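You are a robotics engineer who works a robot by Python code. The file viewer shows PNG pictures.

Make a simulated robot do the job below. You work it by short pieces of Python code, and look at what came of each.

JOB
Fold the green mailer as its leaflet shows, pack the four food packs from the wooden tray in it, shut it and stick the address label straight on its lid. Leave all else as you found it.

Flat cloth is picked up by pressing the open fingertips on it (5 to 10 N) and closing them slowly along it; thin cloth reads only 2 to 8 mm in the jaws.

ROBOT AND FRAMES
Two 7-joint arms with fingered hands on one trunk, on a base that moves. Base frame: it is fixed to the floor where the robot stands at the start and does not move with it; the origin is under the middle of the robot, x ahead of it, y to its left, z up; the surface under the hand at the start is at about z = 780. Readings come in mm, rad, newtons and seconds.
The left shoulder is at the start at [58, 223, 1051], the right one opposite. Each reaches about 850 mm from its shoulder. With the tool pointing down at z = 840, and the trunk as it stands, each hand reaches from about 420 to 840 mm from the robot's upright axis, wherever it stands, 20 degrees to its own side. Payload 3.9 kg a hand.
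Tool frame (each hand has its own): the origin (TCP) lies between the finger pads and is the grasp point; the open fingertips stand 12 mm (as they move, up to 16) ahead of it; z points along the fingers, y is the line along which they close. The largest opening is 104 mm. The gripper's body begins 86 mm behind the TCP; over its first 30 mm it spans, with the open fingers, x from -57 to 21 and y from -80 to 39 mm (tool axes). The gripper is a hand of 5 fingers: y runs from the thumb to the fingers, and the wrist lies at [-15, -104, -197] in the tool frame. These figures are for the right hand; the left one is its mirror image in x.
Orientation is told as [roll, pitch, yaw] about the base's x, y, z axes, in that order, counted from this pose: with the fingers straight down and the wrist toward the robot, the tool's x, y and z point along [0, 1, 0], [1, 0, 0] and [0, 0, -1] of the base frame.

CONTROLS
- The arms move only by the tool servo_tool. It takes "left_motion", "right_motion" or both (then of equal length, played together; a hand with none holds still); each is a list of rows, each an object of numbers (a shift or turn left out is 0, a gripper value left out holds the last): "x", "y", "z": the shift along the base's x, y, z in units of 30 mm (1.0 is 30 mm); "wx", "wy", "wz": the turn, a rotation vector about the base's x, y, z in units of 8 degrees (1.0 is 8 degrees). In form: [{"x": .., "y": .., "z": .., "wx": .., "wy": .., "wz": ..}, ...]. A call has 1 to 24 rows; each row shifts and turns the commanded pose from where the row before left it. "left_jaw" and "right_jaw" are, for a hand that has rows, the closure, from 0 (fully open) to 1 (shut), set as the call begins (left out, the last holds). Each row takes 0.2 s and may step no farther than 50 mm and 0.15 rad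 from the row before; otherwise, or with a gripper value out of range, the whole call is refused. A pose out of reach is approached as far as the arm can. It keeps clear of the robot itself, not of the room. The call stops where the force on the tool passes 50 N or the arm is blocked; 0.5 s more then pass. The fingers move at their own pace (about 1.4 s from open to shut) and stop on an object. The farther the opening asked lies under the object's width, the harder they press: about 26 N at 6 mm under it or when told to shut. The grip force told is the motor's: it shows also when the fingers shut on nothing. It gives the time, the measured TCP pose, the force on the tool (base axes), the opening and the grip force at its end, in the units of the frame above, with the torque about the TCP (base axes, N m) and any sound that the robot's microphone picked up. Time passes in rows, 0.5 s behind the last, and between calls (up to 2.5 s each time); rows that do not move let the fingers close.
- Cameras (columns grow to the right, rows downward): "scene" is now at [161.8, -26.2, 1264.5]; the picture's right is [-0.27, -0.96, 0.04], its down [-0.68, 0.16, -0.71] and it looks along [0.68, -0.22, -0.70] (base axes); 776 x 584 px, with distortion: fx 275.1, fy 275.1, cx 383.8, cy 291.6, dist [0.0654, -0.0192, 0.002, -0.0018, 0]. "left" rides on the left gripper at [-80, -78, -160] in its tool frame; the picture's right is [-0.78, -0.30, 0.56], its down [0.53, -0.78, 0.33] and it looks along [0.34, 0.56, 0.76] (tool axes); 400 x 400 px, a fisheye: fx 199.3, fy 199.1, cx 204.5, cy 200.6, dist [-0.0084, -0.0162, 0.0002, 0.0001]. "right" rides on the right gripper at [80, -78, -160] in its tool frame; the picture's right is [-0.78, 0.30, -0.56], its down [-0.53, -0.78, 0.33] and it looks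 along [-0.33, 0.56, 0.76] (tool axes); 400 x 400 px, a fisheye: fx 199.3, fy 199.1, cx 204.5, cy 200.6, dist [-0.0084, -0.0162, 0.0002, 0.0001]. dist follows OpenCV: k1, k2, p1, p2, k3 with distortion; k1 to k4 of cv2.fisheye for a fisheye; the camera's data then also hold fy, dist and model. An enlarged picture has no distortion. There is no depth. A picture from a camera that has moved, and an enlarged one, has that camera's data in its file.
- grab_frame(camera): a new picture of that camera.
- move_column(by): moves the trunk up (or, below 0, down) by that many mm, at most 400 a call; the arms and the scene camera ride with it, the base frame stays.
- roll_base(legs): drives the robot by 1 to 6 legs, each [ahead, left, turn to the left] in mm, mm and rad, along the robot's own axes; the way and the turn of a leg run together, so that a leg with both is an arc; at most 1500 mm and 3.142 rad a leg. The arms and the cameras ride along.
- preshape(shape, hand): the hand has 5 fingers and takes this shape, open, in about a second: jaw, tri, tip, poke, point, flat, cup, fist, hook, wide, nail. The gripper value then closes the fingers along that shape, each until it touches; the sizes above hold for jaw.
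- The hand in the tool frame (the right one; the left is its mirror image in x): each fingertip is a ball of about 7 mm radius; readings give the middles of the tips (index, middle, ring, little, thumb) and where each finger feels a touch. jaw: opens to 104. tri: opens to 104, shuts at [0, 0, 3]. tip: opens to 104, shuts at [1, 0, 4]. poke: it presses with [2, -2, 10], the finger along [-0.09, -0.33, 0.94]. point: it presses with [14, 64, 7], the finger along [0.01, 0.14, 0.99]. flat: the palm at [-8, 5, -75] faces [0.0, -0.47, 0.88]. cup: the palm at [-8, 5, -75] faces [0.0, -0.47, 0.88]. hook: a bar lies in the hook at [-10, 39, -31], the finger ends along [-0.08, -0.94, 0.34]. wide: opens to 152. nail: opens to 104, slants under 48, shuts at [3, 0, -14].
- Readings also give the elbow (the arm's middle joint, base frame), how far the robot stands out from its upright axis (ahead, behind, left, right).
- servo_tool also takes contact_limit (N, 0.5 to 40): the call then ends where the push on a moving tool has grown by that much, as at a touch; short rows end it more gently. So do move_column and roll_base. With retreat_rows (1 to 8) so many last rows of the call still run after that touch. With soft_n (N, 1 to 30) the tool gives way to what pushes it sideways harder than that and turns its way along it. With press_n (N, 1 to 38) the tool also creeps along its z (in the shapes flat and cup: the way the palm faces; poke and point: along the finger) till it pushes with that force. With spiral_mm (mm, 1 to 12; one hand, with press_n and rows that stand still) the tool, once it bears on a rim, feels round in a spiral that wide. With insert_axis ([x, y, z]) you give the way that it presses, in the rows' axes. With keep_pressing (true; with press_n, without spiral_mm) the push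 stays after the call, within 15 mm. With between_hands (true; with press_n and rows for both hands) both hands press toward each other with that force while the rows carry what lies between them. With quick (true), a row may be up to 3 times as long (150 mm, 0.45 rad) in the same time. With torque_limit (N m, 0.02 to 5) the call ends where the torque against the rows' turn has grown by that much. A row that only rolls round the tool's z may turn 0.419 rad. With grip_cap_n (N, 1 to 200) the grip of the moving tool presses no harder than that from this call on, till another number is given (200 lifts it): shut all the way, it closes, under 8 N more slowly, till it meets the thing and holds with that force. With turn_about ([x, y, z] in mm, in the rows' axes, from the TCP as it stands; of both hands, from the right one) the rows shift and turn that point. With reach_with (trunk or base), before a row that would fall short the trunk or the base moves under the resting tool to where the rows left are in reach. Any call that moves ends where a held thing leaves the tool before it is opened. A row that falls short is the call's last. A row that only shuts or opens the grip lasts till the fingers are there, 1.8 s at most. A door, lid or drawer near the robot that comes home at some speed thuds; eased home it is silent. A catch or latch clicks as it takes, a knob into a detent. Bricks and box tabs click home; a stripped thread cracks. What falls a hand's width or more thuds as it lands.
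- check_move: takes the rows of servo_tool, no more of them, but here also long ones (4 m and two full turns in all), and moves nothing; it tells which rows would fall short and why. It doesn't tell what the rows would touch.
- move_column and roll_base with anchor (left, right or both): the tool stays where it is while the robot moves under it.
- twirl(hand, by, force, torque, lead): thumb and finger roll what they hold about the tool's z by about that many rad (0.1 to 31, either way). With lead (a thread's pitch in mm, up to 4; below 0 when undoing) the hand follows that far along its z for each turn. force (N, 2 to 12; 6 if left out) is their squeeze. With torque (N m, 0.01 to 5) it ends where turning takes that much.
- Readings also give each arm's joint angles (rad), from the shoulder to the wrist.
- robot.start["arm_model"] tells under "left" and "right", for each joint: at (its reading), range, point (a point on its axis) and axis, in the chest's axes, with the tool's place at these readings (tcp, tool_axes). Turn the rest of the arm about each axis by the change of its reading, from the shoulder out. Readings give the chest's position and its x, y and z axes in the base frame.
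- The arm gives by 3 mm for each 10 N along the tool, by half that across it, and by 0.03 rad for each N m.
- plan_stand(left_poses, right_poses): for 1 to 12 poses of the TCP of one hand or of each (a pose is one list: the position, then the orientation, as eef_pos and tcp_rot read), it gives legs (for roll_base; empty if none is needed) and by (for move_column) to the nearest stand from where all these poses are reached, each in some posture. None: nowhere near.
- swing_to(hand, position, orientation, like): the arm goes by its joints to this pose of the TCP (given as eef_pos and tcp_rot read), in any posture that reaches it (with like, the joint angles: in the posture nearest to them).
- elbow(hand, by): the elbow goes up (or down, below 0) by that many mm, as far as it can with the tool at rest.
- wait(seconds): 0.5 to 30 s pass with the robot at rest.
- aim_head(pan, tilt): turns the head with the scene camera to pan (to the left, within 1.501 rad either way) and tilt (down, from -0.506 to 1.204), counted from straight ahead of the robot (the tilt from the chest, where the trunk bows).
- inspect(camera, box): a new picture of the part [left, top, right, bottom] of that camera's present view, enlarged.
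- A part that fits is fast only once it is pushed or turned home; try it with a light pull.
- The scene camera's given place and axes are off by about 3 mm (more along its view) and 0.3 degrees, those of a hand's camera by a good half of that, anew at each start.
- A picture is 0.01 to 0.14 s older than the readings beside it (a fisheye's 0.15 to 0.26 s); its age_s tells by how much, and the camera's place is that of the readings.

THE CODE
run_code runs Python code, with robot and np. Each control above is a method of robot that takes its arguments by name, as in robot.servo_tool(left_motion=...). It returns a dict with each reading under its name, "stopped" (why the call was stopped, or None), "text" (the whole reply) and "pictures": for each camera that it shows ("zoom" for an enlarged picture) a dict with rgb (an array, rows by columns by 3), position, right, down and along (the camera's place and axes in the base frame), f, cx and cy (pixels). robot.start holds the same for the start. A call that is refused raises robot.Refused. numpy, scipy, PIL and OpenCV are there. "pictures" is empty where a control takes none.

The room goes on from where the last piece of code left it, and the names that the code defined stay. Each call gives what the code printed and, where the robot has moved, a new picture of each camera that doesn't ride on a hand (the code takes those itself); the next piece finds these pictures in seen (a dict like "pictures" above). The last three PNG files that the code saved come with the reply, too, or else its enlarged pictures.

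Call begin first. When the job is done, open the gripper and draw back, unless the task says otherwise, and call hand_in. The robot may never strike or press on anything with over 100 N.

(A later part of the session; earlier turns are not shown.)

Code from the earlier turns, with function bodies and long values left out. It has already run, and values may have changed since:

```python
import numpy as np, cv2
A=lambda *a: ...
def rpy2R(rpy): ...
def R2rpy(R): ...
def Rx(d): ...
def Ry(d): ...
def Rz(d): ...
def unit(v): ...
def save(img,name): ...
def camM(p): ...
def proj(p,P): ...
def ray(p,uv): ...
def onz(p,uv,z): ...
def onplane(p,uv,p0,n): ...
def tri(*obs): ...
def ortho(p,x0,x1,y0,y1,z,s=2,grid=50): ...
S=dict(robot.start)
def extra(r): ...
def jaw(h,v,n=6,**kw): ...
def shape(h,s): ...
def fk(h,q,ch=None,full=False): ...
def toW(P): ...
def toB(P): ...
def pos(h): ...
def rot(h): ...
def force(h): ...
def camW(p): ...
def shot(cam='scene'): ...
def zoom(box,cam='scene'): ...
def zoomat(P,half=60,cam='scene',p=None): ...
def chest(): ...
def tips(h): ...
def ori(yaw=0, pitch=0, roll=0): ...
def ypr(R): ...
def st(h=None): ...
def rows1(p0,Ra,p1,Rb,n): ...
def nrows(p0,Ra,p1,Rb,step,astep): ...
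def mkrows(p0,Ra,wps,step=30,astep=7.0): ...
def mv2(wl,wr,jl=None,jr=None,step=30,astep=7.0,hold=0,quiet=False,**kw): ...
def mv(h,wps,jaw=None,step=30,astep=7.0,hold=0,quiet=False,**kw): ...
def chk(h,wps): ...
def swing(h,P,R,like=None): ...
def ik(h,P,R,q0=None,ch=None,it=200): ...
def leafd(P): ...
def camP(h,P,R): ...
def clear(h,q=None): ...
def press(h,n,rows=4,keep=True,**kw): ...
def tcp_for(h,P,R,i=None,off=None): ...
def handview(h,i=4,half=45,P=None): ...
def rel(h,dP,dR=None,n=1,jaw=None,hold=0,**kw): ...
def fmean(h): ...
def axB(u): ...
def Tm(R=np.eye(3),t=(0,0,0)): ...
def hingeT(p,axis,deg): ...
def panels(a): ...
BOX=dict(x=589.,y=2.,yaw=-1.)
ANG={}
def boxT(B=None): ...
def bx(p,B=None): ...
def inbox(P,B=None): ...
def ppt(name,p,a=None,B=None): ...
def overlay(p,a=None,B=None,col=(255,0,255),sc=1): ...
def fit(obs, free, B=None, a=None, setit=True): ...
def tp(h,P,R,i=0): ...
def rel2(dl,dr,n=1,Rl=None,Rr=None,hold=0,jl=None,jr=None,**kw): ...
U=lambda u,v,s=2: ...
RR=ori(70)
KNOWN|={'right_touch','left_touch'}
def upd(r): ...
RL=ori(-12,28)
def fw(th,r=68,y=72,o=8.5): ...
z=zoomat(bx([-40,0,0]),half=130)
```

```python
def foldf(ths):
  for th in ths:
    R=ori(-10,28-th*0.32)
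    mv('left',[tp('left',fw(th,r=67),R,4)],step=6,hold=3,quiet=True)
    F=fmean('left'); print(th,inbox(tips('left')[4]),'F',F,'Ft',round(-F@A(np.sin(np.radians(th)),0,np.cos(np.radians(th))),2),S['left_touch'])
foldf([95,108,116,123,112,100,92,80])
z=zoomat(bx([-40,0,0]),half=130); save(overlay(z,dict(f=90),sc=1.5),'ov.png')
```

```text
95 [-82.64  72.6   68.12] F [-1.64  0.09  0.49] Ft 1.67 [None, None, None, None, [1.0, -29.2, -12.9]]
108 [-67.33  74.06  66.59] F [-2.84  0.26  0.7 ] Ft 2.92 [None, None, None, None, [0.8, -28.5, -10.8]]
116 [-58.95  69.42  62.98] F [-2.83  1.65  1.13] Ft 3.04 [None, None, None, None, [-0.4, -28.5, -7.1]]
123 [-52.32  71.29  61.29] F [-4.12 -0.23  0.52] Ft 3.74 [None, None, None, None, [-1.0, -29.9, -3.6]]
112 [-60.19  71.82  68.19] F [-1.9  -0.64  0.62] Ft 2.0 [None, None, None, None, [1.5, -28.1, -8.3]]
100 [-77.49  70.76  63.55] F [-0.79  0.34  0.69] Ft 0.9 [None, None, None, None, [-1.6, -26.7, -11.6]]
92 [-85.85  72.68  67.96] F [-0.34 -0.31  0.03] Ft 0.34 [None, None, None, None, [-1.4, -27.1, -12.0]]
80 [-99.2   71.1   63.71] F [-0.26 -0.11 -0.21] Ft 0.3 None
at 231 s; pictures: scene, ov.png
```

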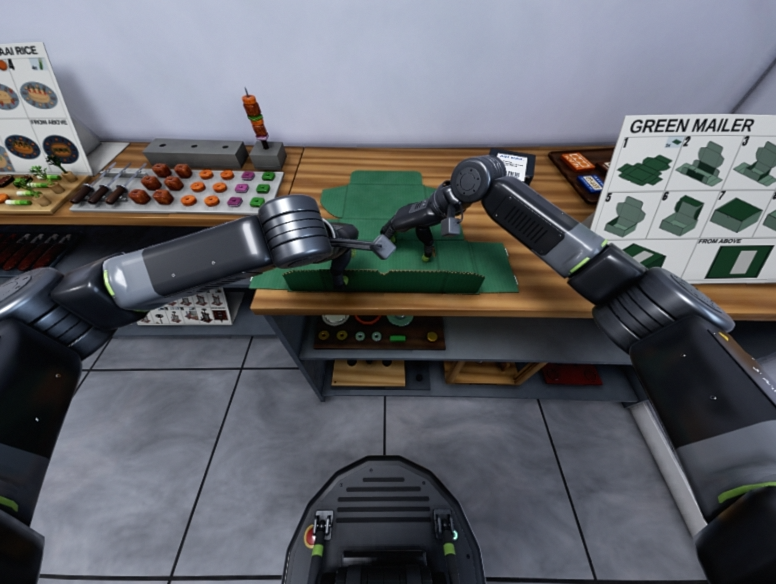

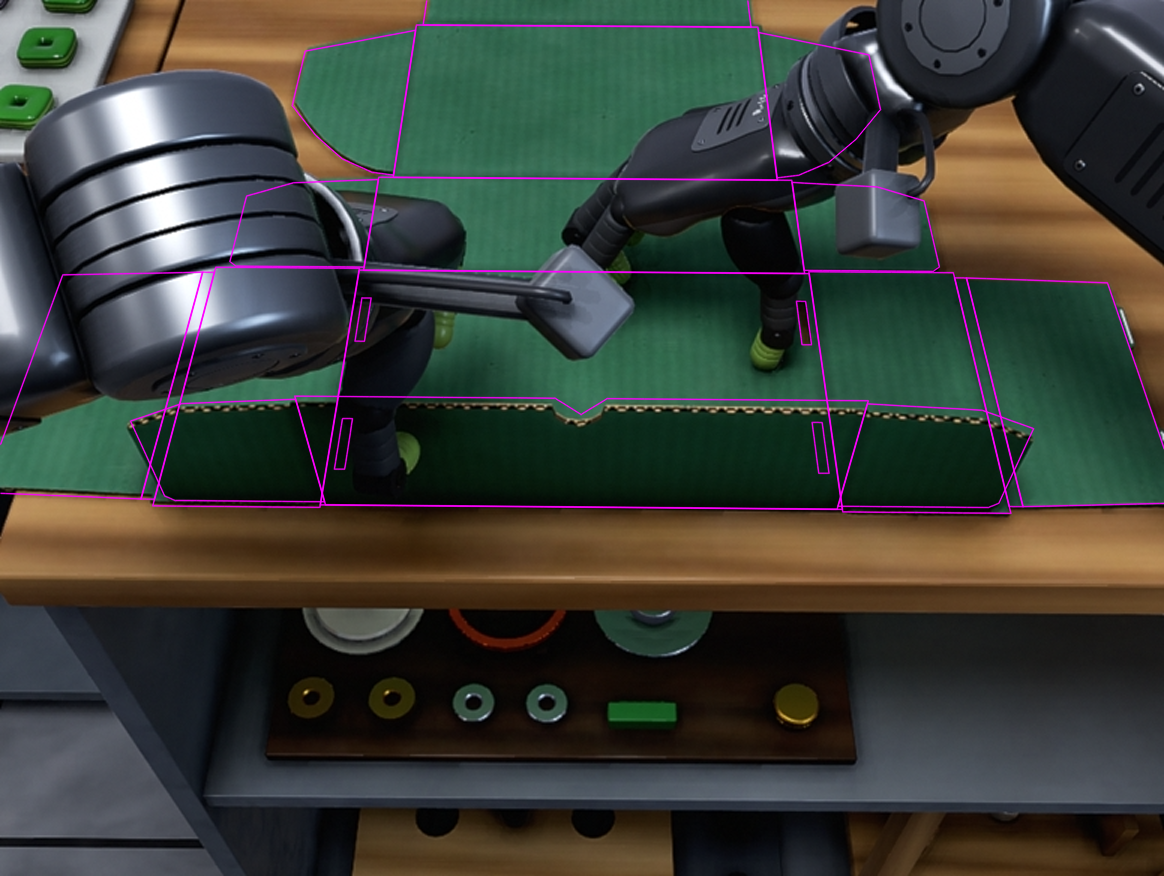

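```python
foldf([100,115,123,128,110,95,80])
mv('left',[(pos('left')+A(-8,0,50),None),(bx([-100,230,200]),ori(-25))])
z=zoomat(bx([-40,0,0]),half=130); save(overlay(z,dict(f=90),sc=2),'ov.png')
```

```text
100 [-76.39  74.82  68.74] F [-1.45 -0.23 -0.6 ] Ft 1.33 [None, None, None, None, [0.9, -28.2, -11.2]]
115 [-58.72  71.26  63.58] F [-2.17  0.66  0.21] Ft 2.06 [None, None, None, None, [1.9, -29.0, -8.3]]
123 [-51.53  72.28  63.32] F [-2.56  1.49  1.04] Ft 2.71 [None, None, None, None, [2.4, -29.7, -3.7]]
128 [-46.37  71.17  57.85] F [-2.41  1.32  3.03] Ft 3.77 [None, None, None, None, [1.0, -29.8, -3.4]]
110 [-64.79  70.24  65.12] F [-0.98 -0.23  0.33] Ft 1.04 [None, None, None, None, [-0.6, -27.1, -11.2]]
95 [-80.54  74.04  66.66] F [-0.35  0.12  0.23] Ft 0.37 None
80 [-100.14   72.39   64.76] F [-0.08 -0.25 -0.13] Ft 0.11 None
left pos [356.1 263.7 981.9] ypr [-25.1  -0.    0.2] F [ 0.1  0.  -0.5] w 52.4 ff 0.1 nail q [ 1.57  1.06 -0.93  2.05  1.41 -1.48  0.49] elb [ 108.  533. 1038.]
at 242 s; pictures: scene, ov.png
```

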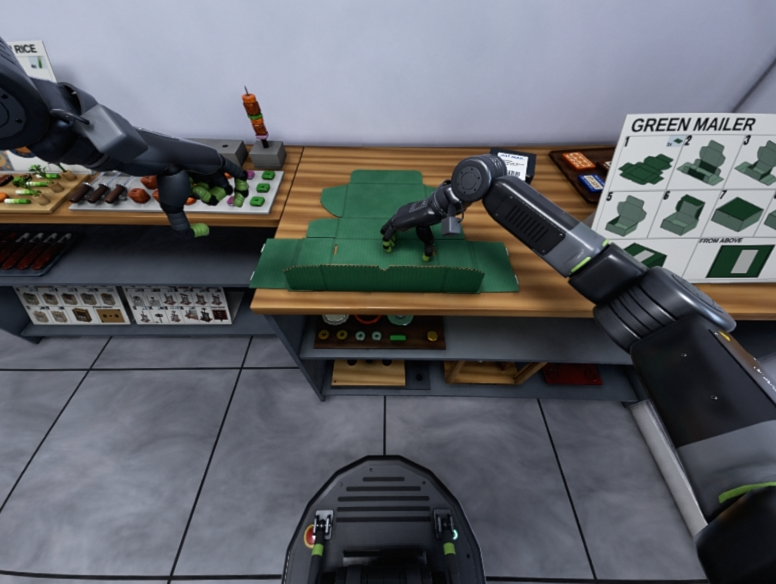

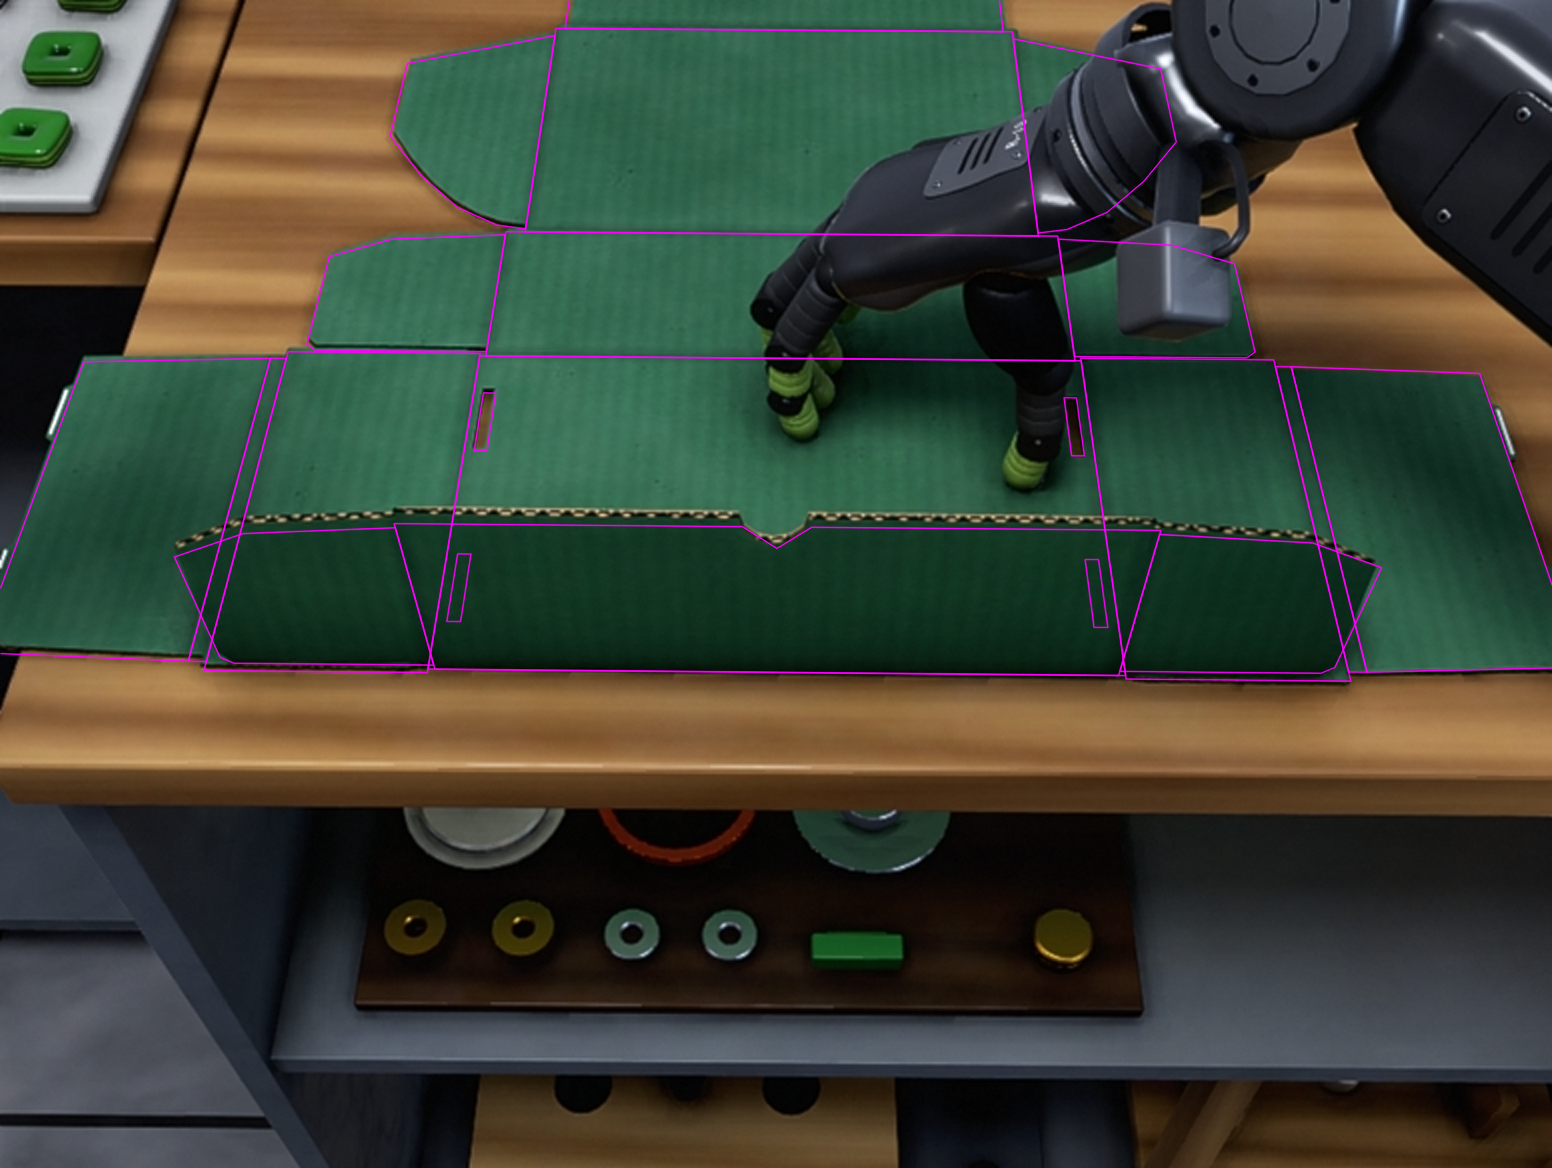

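```python
ANG['f']=93
rel('right',A(0,0,30),n=3)
mv('right',[(bx([0,-55,130]),ori(55)),(bx([-60,-40,150]),ori(10))],jaw=0.45)
r=upd(robot.roll_base(legs=[[55,10,0]])); extra(r); print(r['stopped'],toW(list(S['robot x, y, heading'][:2])+[0]),S['robot x, y, heading'])
st()
chk('right',[(bx([-78,-15,130]),ori(0)),(bx([-78,-15,50]),ori(0)),(bx([-70,-15,130]),ori(0,-9))])
RL=ori(-60,28)
chk('left',[tp('left',bx([165,175,100]),RL,4),tp('left',bx([165,175,12]),RL,4),tp('left',bx([184,136,12]),RL,4)])
z=zoomat(bx([50,0,0]),half=145); save(overlay(z,sc=2),'ov.png')
```

```text
right pos [392.7  -7.2 932.8] ypr [ 9.9 -0.1  0.3] F [ 1.2  0.2 -0.7] w 56.4 ff 0.1 jaw q [ 1.57  0.45 -1.13  1.93  0.93 -1.71  1.1 ] elb [ 236. -319. 1014.]
None [-64.51  40.94   0.  ] [-44.3, 125.7, -0.185]
left pos [412.9 272.9 982.5] ypr [-25.    0.    0.1] F [ 0.4 -0.7 -0.1] w 52.4 ff 0.1 nail q [ 1.57  1.07 -0.93  2.06  1.41 -1.48  0.5 ] elb [ 158.  544. 1040.]
right pos [447.4   2.5 932.4] ypr [ 9.9 -0.   0.3] F [-0.4  0.2  0.7] w 56.4 ff 0.1 jaw q [ 1.57  0.45 -1.13  1.93  0.93 -1.71  1.11] elb [ 291. -310. 1016.]
every row is in reach
right fingertips at the last pose, as now bent (base frame): [[427.0, 15.0, 902.0], [425.0, -2.0, 902.0], [423.0, -17.0, 906.0], [420.0, -32.0, 916.0], [358.0, 23.0, 914.0]]
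every row is in reach
left fingertips at the last pose, as now bent (base frame): [[689.0, 59.0, 824.0], [681.0, 109.0, 838.0], [694.0, 120.0, 844.0], [703.0, 128.0, 850.0], [669.0, 115.0, 793.0]]
at 248 s; pictures: scene, ov.png
```

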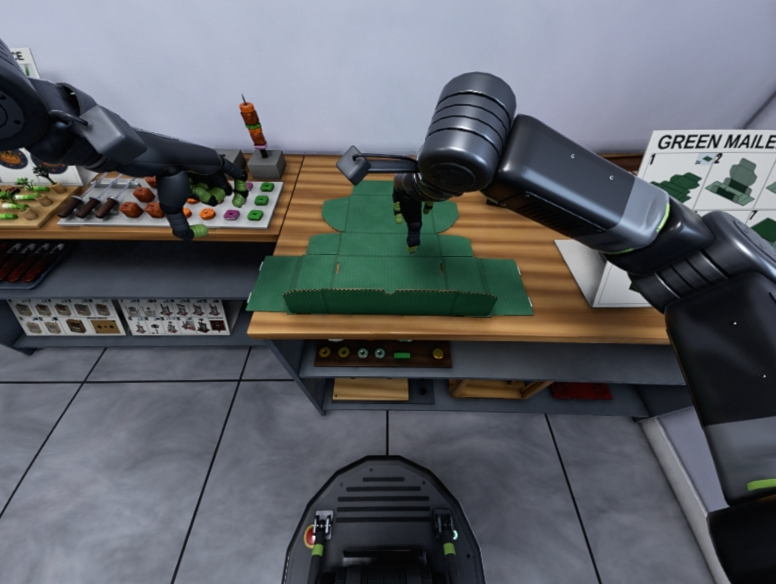

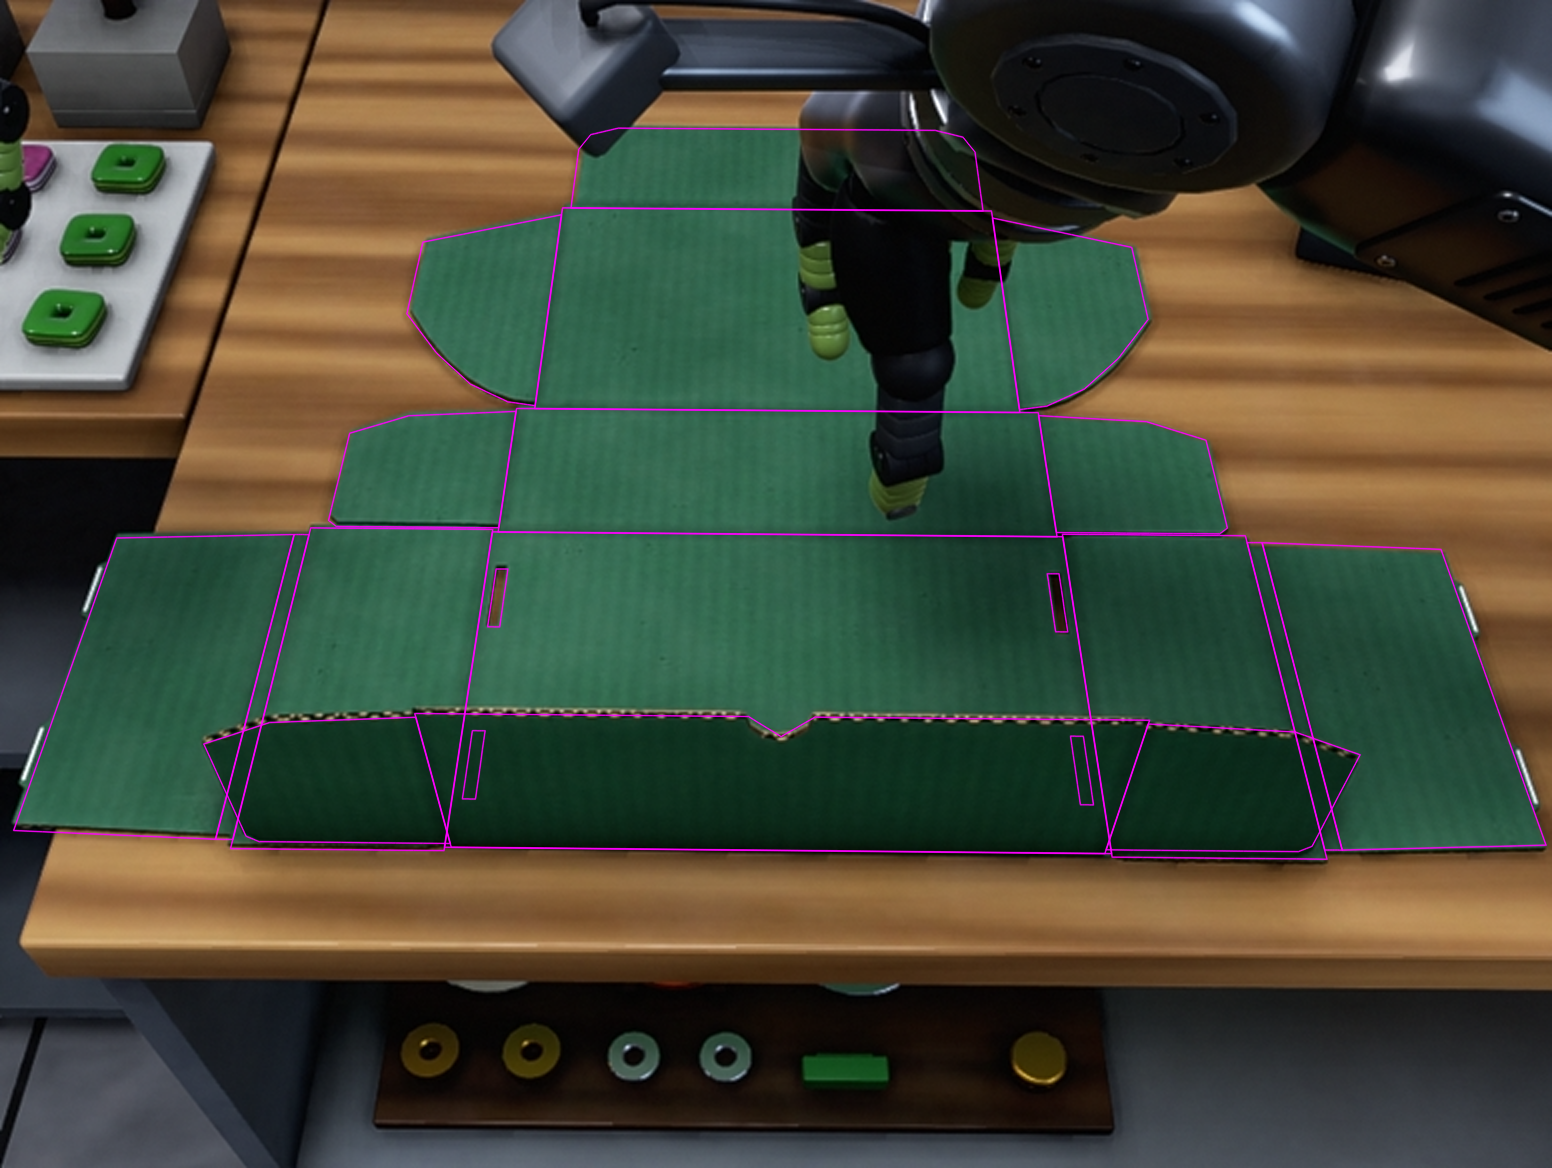

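```python
R=ori(-0.5,-3)
mv('right',[(bx([-75,-22,125]),R),(bx([-77,-22,55]),R)],step=15,jaw=0.6)
r=jaw('right',1.0,n=6,grip_cap_n=14); st('right'); print(S['right_touch'],S['right_fingertips'])
f0=fmean('right')
r=rel('right',A(12,0,72),Ry(9),n=12,hold=4); st('right'); print(fmean('right'),f0,S['right_touch'])
z=zoomat(bx([50,0,30]),half=165); save(cv2.resize(z['rgb'],None,fx=1.5,fy=1.5),'ov.png')
l=shot('left'); save(cv2.resize(l['rgb'],None,fx=2,fy=2),'l.png')
```

```text
right pos [379.9   8.3 836.6] ypr [-0.7 -3.  -0.1] F [ 0.5 -0.2  0.1] w 40.5 ff 0.1 jaw q [ 1.61  0.46 -1.5   2.13  0.89 -1.69  1.62] elb [ 291. -307. 1021.]
right pos [379.9   8.3 836.5] ypr [-0.6 -3.  -0.1] F [-0.8  0.3 -0.3] w 0.1 ff 14.1 jaw q [ 1.61  0.46 -1.5   2.13  0.89 -1.69  1.62] elb [ 291. -307. 1021.]
[[6.1, -0.6, 2.1], [-11.1, -0.4, 3.8], [-27.1, -1.4, 0.6], [-42.7, -2.8, -11.2], [-0.4, -2.6, 1.7]] [[6.1, 5.4, 3.3], [-11.0, 4.4, 3.6], [-26.6, 4.4, -0.8], [-43.5, 2.9, -11.8], [0.0, -9.0, 1.7]]
right pos [391.6   9.9 908.9] ypr [ -0.4 -11.7  -0.1] F [-0.4  0.5  0.1] w 0.9 ff 13.6 jaw q [ 1.73  0.43 -1.34  1.96  1.2  -1.75  1.46] elb [ 297. -299. 1061.]
[-0.09  0.14 -0.91] [-0.04  0.09  0.14] [[4.7, 0.5, 2.4], [-9.1, -1.3, 4.2], [-26.5, -2.1, 0.0], [-43.1, -3.4, -11.7], [0.8, -3.2, 2.1]]
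at 257 s; pictures: scene, ov.png, l.png
```

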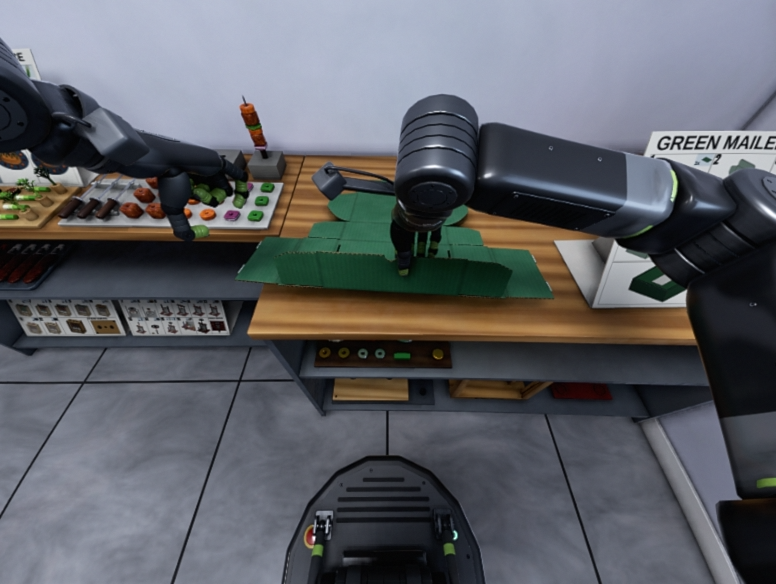

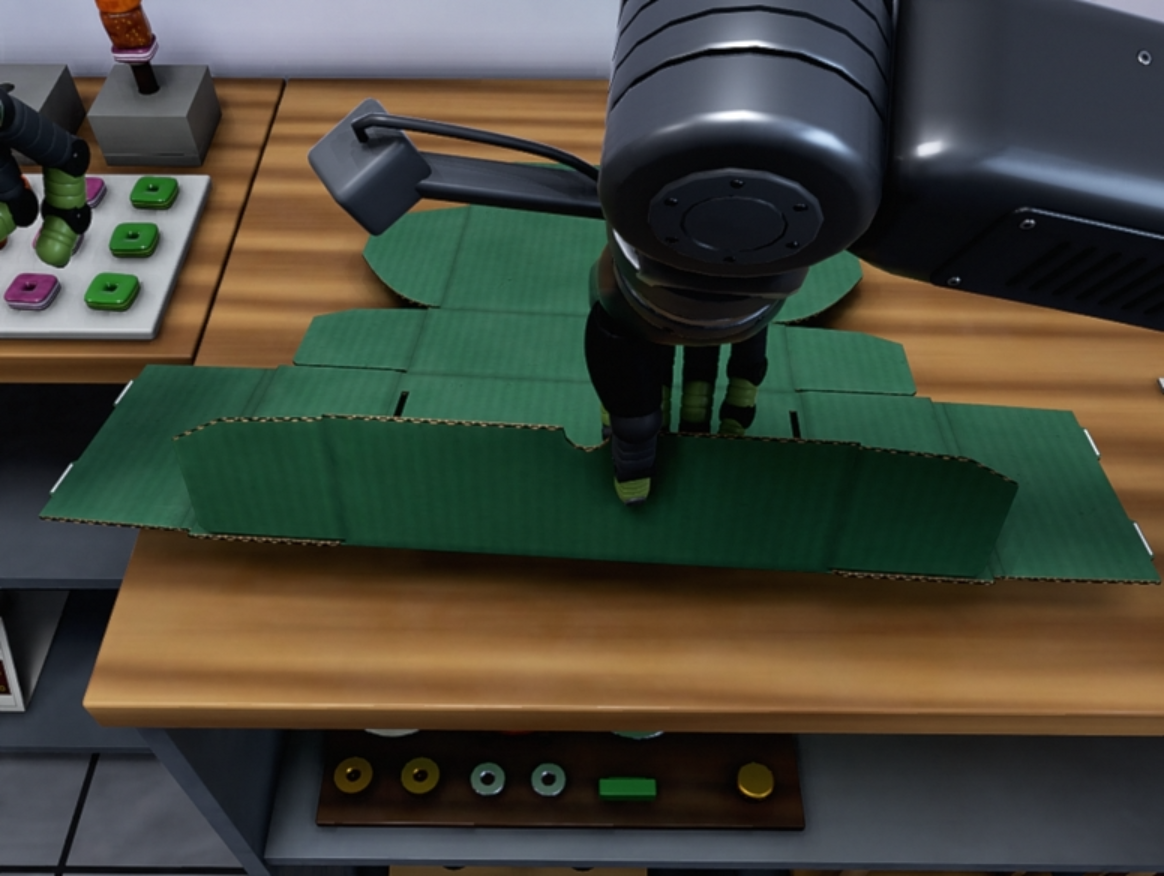

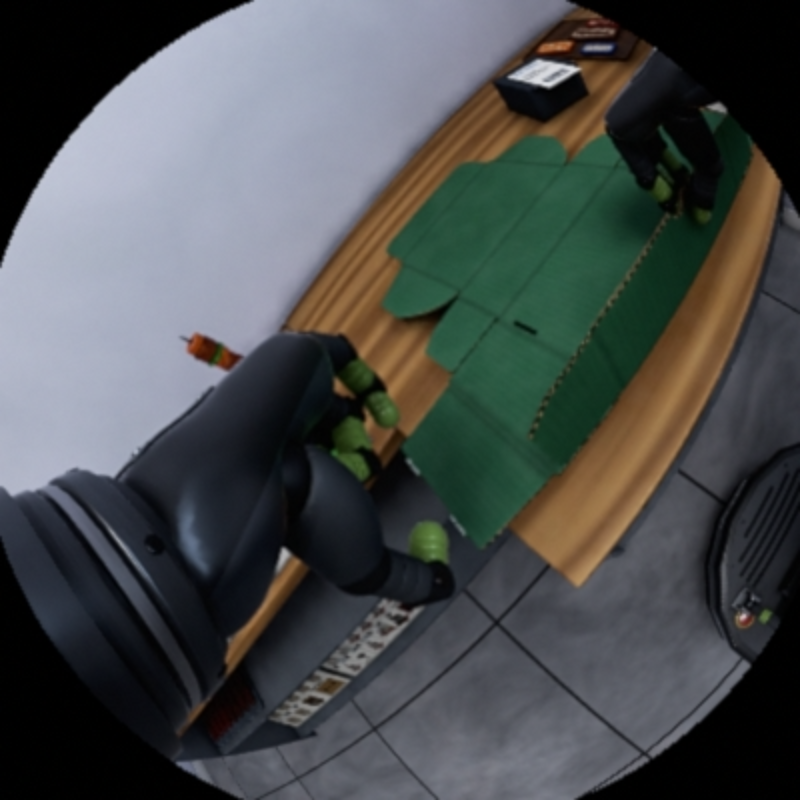

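```python
zl=zoom([170,95,270,215],'left'); save(cv2.resize(zl['rgb'],None,fx=2,fy=2,interpolation=cv2.INTER_CUBIC),'l.png')
U15=lambda u,v:U(u,v,1.5)
obs=[(z,'iL',(-74.5,286.5),U15(42,516)),(z,'iL',(74.5,286.5),U15(147,365)),(z,'iR',(74.5,-286.5),U15(1073,411)),(z,'sR',(-81.5,-203.5),U15(994,579)),(z,'sL',(-81.5,203.5),U15(190,533)),
(z,'f',(-158.5,121.5),U15(323,416)),(z,'f',(-158.5,-121.5),U15(860,443)),(z,'b',(158.5,121.5),U15(427,309)),(z,'ebL',(141,196.5),U15(313,317)),(z,'dL',(226,182.5),U15(364,253)),(z,'ebR',(141,-196.5),U15(905,345)),(z,'dR',(226,-182.5),U15(861,277)),
(l,'iL',(-74.5,286.5),U(481,547)),(l,'iL',(74.5,286.5),U(402,449)),(l,'dL',(226,182.5),U(396,318)),(l,'dL',(283,182.5),U(383,301)),(l,'lid',(158.5,113),U(458,296)),(l,'ebL',(141,196.5),U(428,355))]
BOX0=dict(BOX); ANG0=dict(ANG)
B,a=fit(obs,['x','y','z','yaw','pitch','roll','f','b','lid'],B=dict(BOX,z=835,pitch=9),setit=False)
for n,q in [('lid',(158.5,113)),('dL',(175,145)),('dL',(197,164)),('dL',(226,182.5)),('ebL',(153,171)),('ebL',(141,196.5)),('lid',(215,85)),('lid',(313,113)),('tuck',(386,88))]: print(n,q,ppt(n,q,a,B))
save(overlay(zl,a,B,sc=2),'l.png'); save(overlay(z,a,B,sc=1.5),'ov.png')
```

```text
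{'x': np.float64(459.8), 'y': np.float64(26.1), 'z': np.float64(840.1), 'yaw': np.float64(-4.4), 'pitch': np.float64(11.3), 'roll': np.float64(-0.5), 'f': np.float64(88.5), 'b': np.float64(1.5), 'lid': np.float64(2.8)} res [-1.  -0.   1.7  0.1 -1.1 -0.5  0.5  0.9  0.2  0.5 -0.3 -0.3  0.7  0.1  1.6  0.1  1.8  0.3 -0.6  1.1 -2.  -0.4  1.6 -0.6 -0.8  2.7 -1.3 -0.2  0.2  0.7 -2.5
  2.7  0.9 -1.9 -2.6 -0.5]
lid (158.5, 113) [623.51 126.91 810.07]
dL (175, 145) [642.22 157.59 807.77]
dL (197, 164) [665.41 174.89 804.89]
dL (226, 182.5) [695.48 191.16 801.16]
ebL (153, 171) [622.43 185.16 810.52]
ebL (141, 196.5) [612.54 211.49 812.36]
lid (215, 85) [677.34  94.76 803.33]
lid (313, 113) [776.39 115.34 791.01]
tuck (386, 88) [846.77  84.94 782.22]
at 257 s; pictures: l.png, ov.png
```

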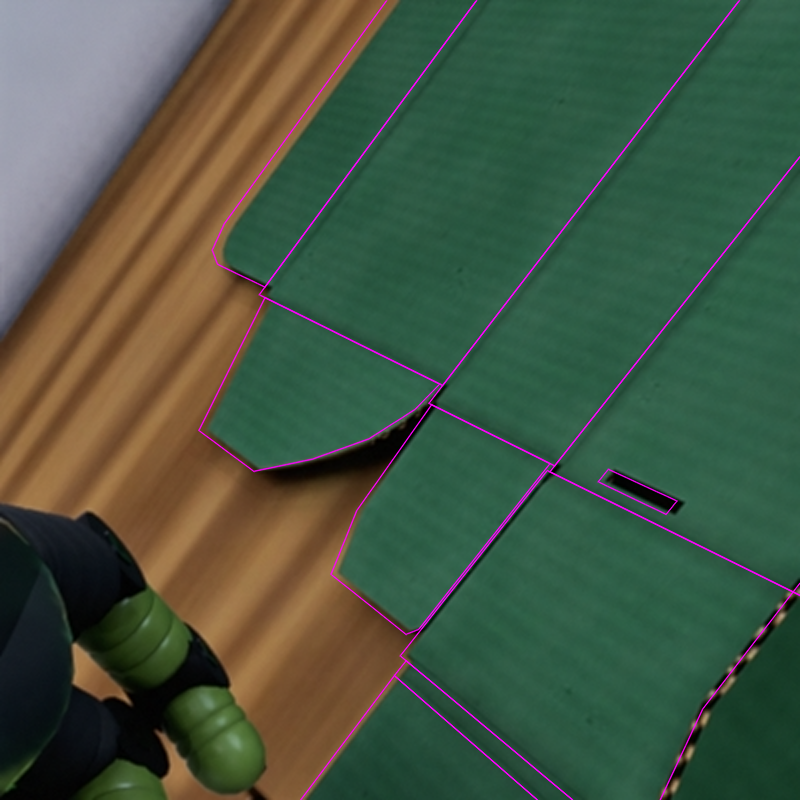

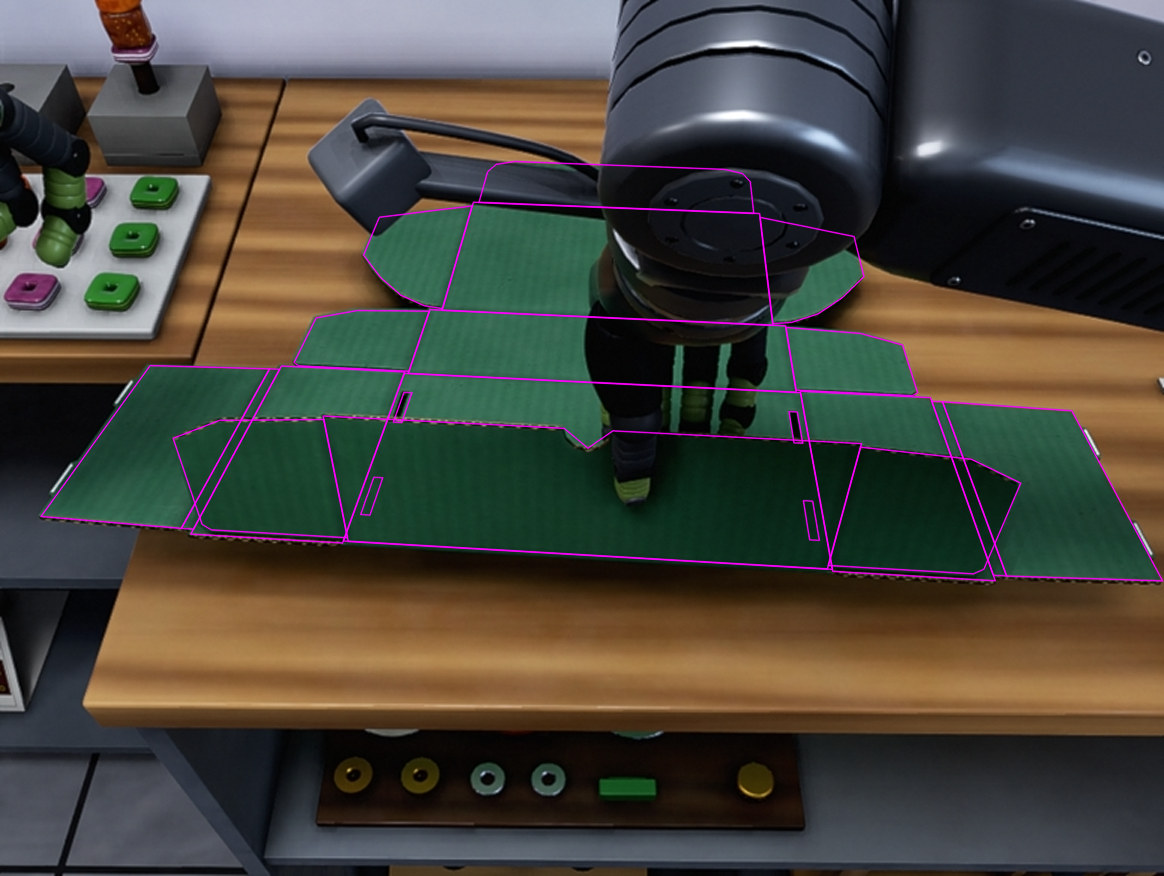

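```python
r=rel('right',A(0,0,0),Rz(4.2),n=5,hold=2); st('right')
Pg=pos('right'); c=A(B['x'],B['y'],B['z'])-Pg; c=Pg+Rz(4.2)@c; B=dict(B,x=c[0],y=c[1],yaw=B['yaw']+4.2)
RL=ori(-60,28)
P1=ppt('lid',(176,168),a,B); print(P1)
mv('left',[tp('left',A(540,240,960),ori(-50,15),4),tp('left',A(P1[0],P1[1],860),RL,4)],hold=2)
print(tips('left')[4])
l=shot('left'); zl=zoomat(P1,half=60,cam='left',p=l); im=overlay(zl,a,B,sc=2)
uv=proj(zl,P1)[0]*2; cv2.circle(im,(int(uv[0]),int(uv[1])),5,(255,255,0),2); save(im,'l.png')
z=zoomat(bx([50,0,30]),half=165); save(overlay(z,a,B,sc=1.5),'ov.png')
```

```text
right pos [391.    9.3 908.5] ypr [  3.5 -12.2  -0.2] F [-0.9  0.8 -0.4] w 1.2 ff 14.1 jaw q [ 1.72  0.44 -1.34  1.96  1.21 -1.72  1.38] elb [ 294. -302. 1057.]
[631.71 198.58 807.45]
left pos [648.7 167.7 865.6] ypr [-59.8  28.1   0.3] F [-0.2 -0.2 -0.4] w 52.4 ff 0.2 nail q [ 1.32  0.44 -0.78  0.91  1.77 -1.   -1.  ] elb [271. 393. 946.]
[629.88 197.69 860.73]
at 262 s; pictures: scene, l.png, ov.png
```

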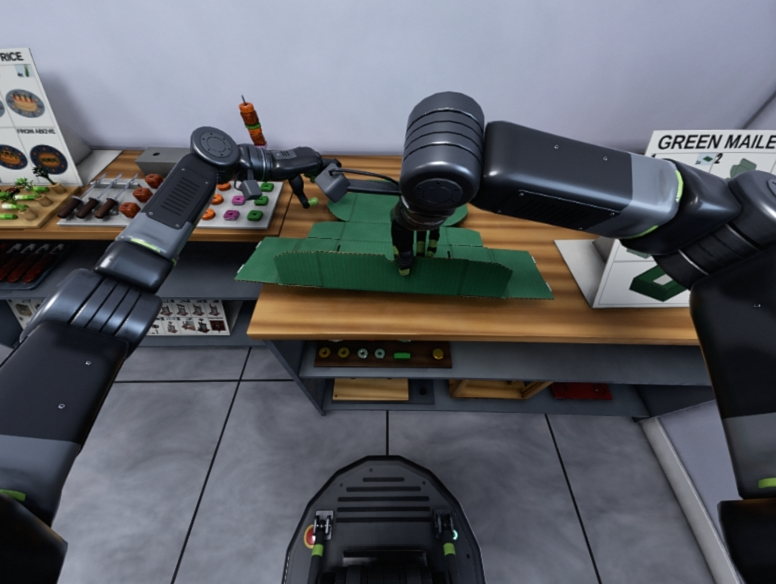

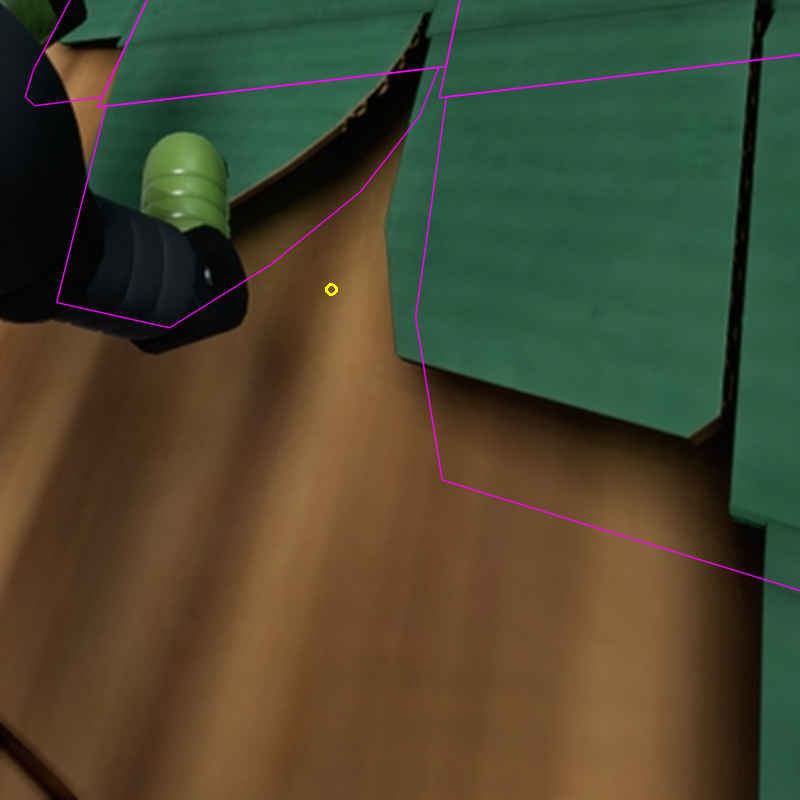

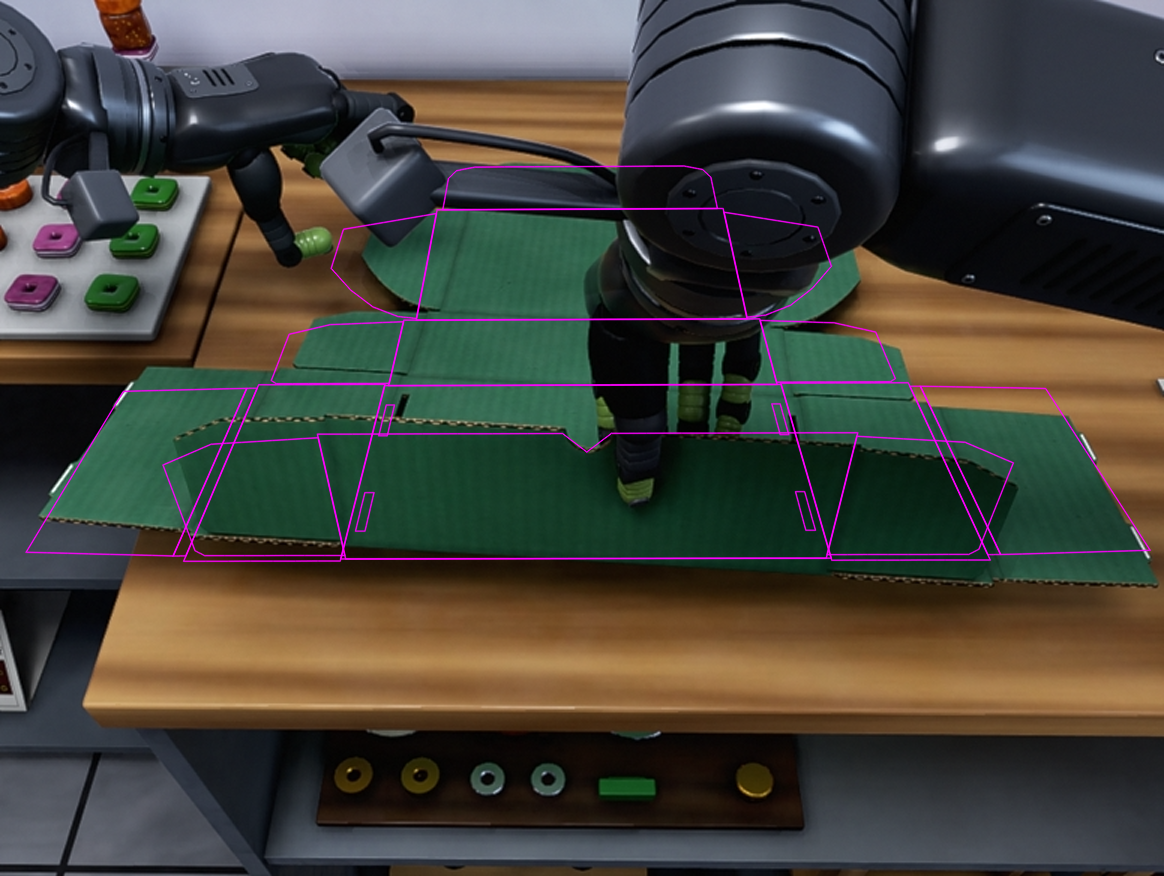

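```python
obs=[(z,'iL',(-74.5,286.5),U15(41,516)),(z,'iL',(74.5,286.5),U15(146,367)),(z,'sR',(-81.5,-203.5),U15(993,582)),(z,'sL',(-81.5,203.5),U15(189,533)),
(z,'f',(-158.5,121.5),U15(323,416)),(z,'b',(158.5,121.5),U15(426,311)),(z,'ebL',(141,196.5),U15(312,319)),(z,'dR',(226,-182.5),U15(859,280)),
(zl,'ebL',(141,196.5),U(397,354)),(zl,'ebL',(153,171),U(385,222)),(zl,'ebL',(86,196.5),U(690,437)),(zl,'lid',(158.5,113),U(428,12)),(zl,'sL',(81.5,203.5),U(730,513)),(zl,'lid',(313,113),U(116,45))]
B,a=fit(obs,['x','y','z','yaw','pitch','roll','f','b','lid'],B=B,a=a,setit=False)
RL=ori(-64,28)
P1=ppt('lid',(176,168),a,B); P2=ppt('lid',(184,135),a,B); print(P1,P2)
mv('left',[tp('left',A(P1[0],P1[1],835),RL,4)],hold=2)
mv('left',[tp('left',A(P1[0],P1[1],795),RL,4)],step=5,contact_limit=2.5); print(tips('left')[4],S['left_touch'])
mv('left',[tp('left',A(P2[0],P2[1],795),RL,4)],step=5,contact_limit=2.5); print(tips('left')[4],S['left_touch'])
zl=handview('left',half=70); save(overlay(zl,a,B,sc=2),'l.png')
```

```text
{'x': np.float64(458.1), 'y': np.float64(24.7), 'z': np.float64(841.5), 'yaw': np.float64(-4.0), 'pitch': np.float64(11.6), 'roll': np.float64(0.1), 'f': np.float64(87.6), 'b': np.float64(0.8), 'lid': np.float64(3.5)} res [-1.9  0.   1.1 -1.3  3.3  0.3  0.7  0.8  1.2  0.5  2.   0.4  1.9  0.   2.1  0.4 -2.9  2.1 -1.1  1.5  2.3  1.9  1.9 -1.8 -1.8 -1.2 -0.5  0.7]
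[642.25 180.22 808.67] [647.85 146.75 807.61]
left pos [661.3 150.  839.9] ypr [-64.2  28.   -0.1] F [-0.2  0.1 -0.5] w 52.4 ff 0.0 nail q [ 1.36  0.31 -0.75  0.66  1.82 -1.08 -1.2 ] elb [292. 351. 950.]
left pos [656.7 148.2 800.1] ypr [-64.1  28.   -0.1] F [ 0.2 -0.3  0.1] w 52.4 ff 0.0 nail q [ 1.3   0.29 -0.72  0.6   1.82 -1.06 -1.29] elb [284. 346. 939.]
[640.17 179.47 795.35] None
left pos [665.4 114.6 800.1] ypr [-64.1  28.   -0.1] F [-0.3 -0.3  0.8] w 52.4 ff 0.0 nail q [ 1.34  0.2  -0.72  0.51  1.8  -1.03 -1.31] elb [293. 319. 945.]
[648.87 145.91 795.35] None
at 268 s; pictures: scene, l.png
```

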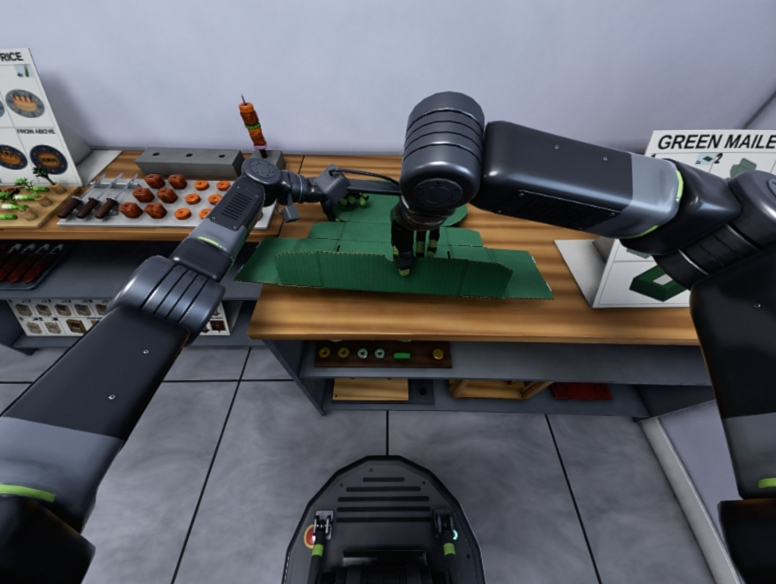

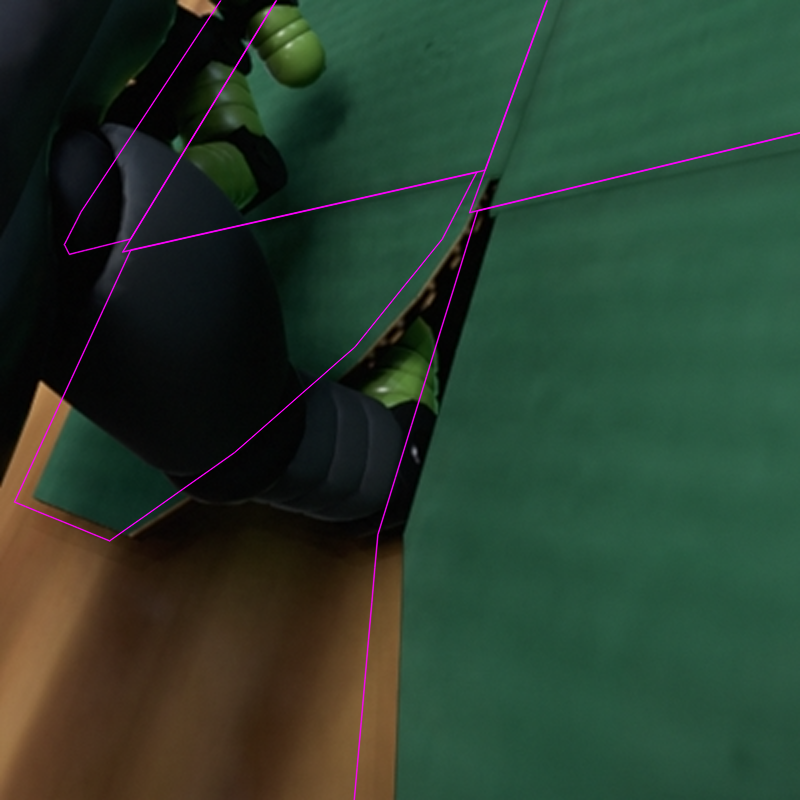

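```python
r=rel('right',A(-10,0,-70),Rz(-4.2)@Ry(-9),n=14,hold=2,contact_limit=5); st()
jaw('right',0.55,n=5)
rel('right',A(0,0,70),n=5)
BOX.update(x=456.5,y=25,yaw=-4)
RR=ori(66)
mv('right',[(bx([10,-35,135]),ori(50)),(bx([18,-35,50]),RR)],jaw=0.3); print(clear('right'))
z=zoomat(bx([50,0,0]),half=150); save(overlay(z,sc=1.5),'ov.png')
zl=handview('left',half=70); save(cv2.resize(zl['rgb'],None,fx=2,fy=2),'l.png'); st('left'); print(S['left_touch'])
```

```text
left pos [665.3 114.7 800.1] ypr [-64.1  28.1  -0.1] F [ 0.   0.5 -0.7] w 52.6 ff 0.1 nail q [ 1.34  0.2  -0.72  0.52  1.8  -1.03 -1.3 ] elb [293. 317. 945.]
right pos [380.9   7.8 840.5] ypr [-0.6 -3.1 -0.4] F [0.6 2.3 0.5] w 1.3 ff 14.4 jaw q [ 1.62  0.45 -1.49  2.12  0.9  -1.7   1.61] elb [ 292. -305. 1023.]
right pos [471.1 -13.1 830.7] ypr [66.2  0.1 -0.1] F [ 0.  -0.1  1.3] w 70.6 ff 0.2 jaw q [ 1.49  0.62 -1.31  1.66  1.48 -1.06 -0.17] elb [ 264. -355.  995.]
{'upper': (162, 156), 'fore': (144, 158), 'wrist': (230, 122), 'cam': (317, 181)}
left pos [665.2 114.3 799.7] ypr [-64.2  28.   -0.2] F [-0.5  0.  -0.8] w 51.2 ff 0.2 nail q [ 1.34  0.2  -0.72  0.51  1.8  -1.03 -1.31] elb [294. 316. 947.]
[None, None, None, None, [-2.9, -31.1, -18.7]]
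at 278 s; pictures: scene, ov.png, l.png
```

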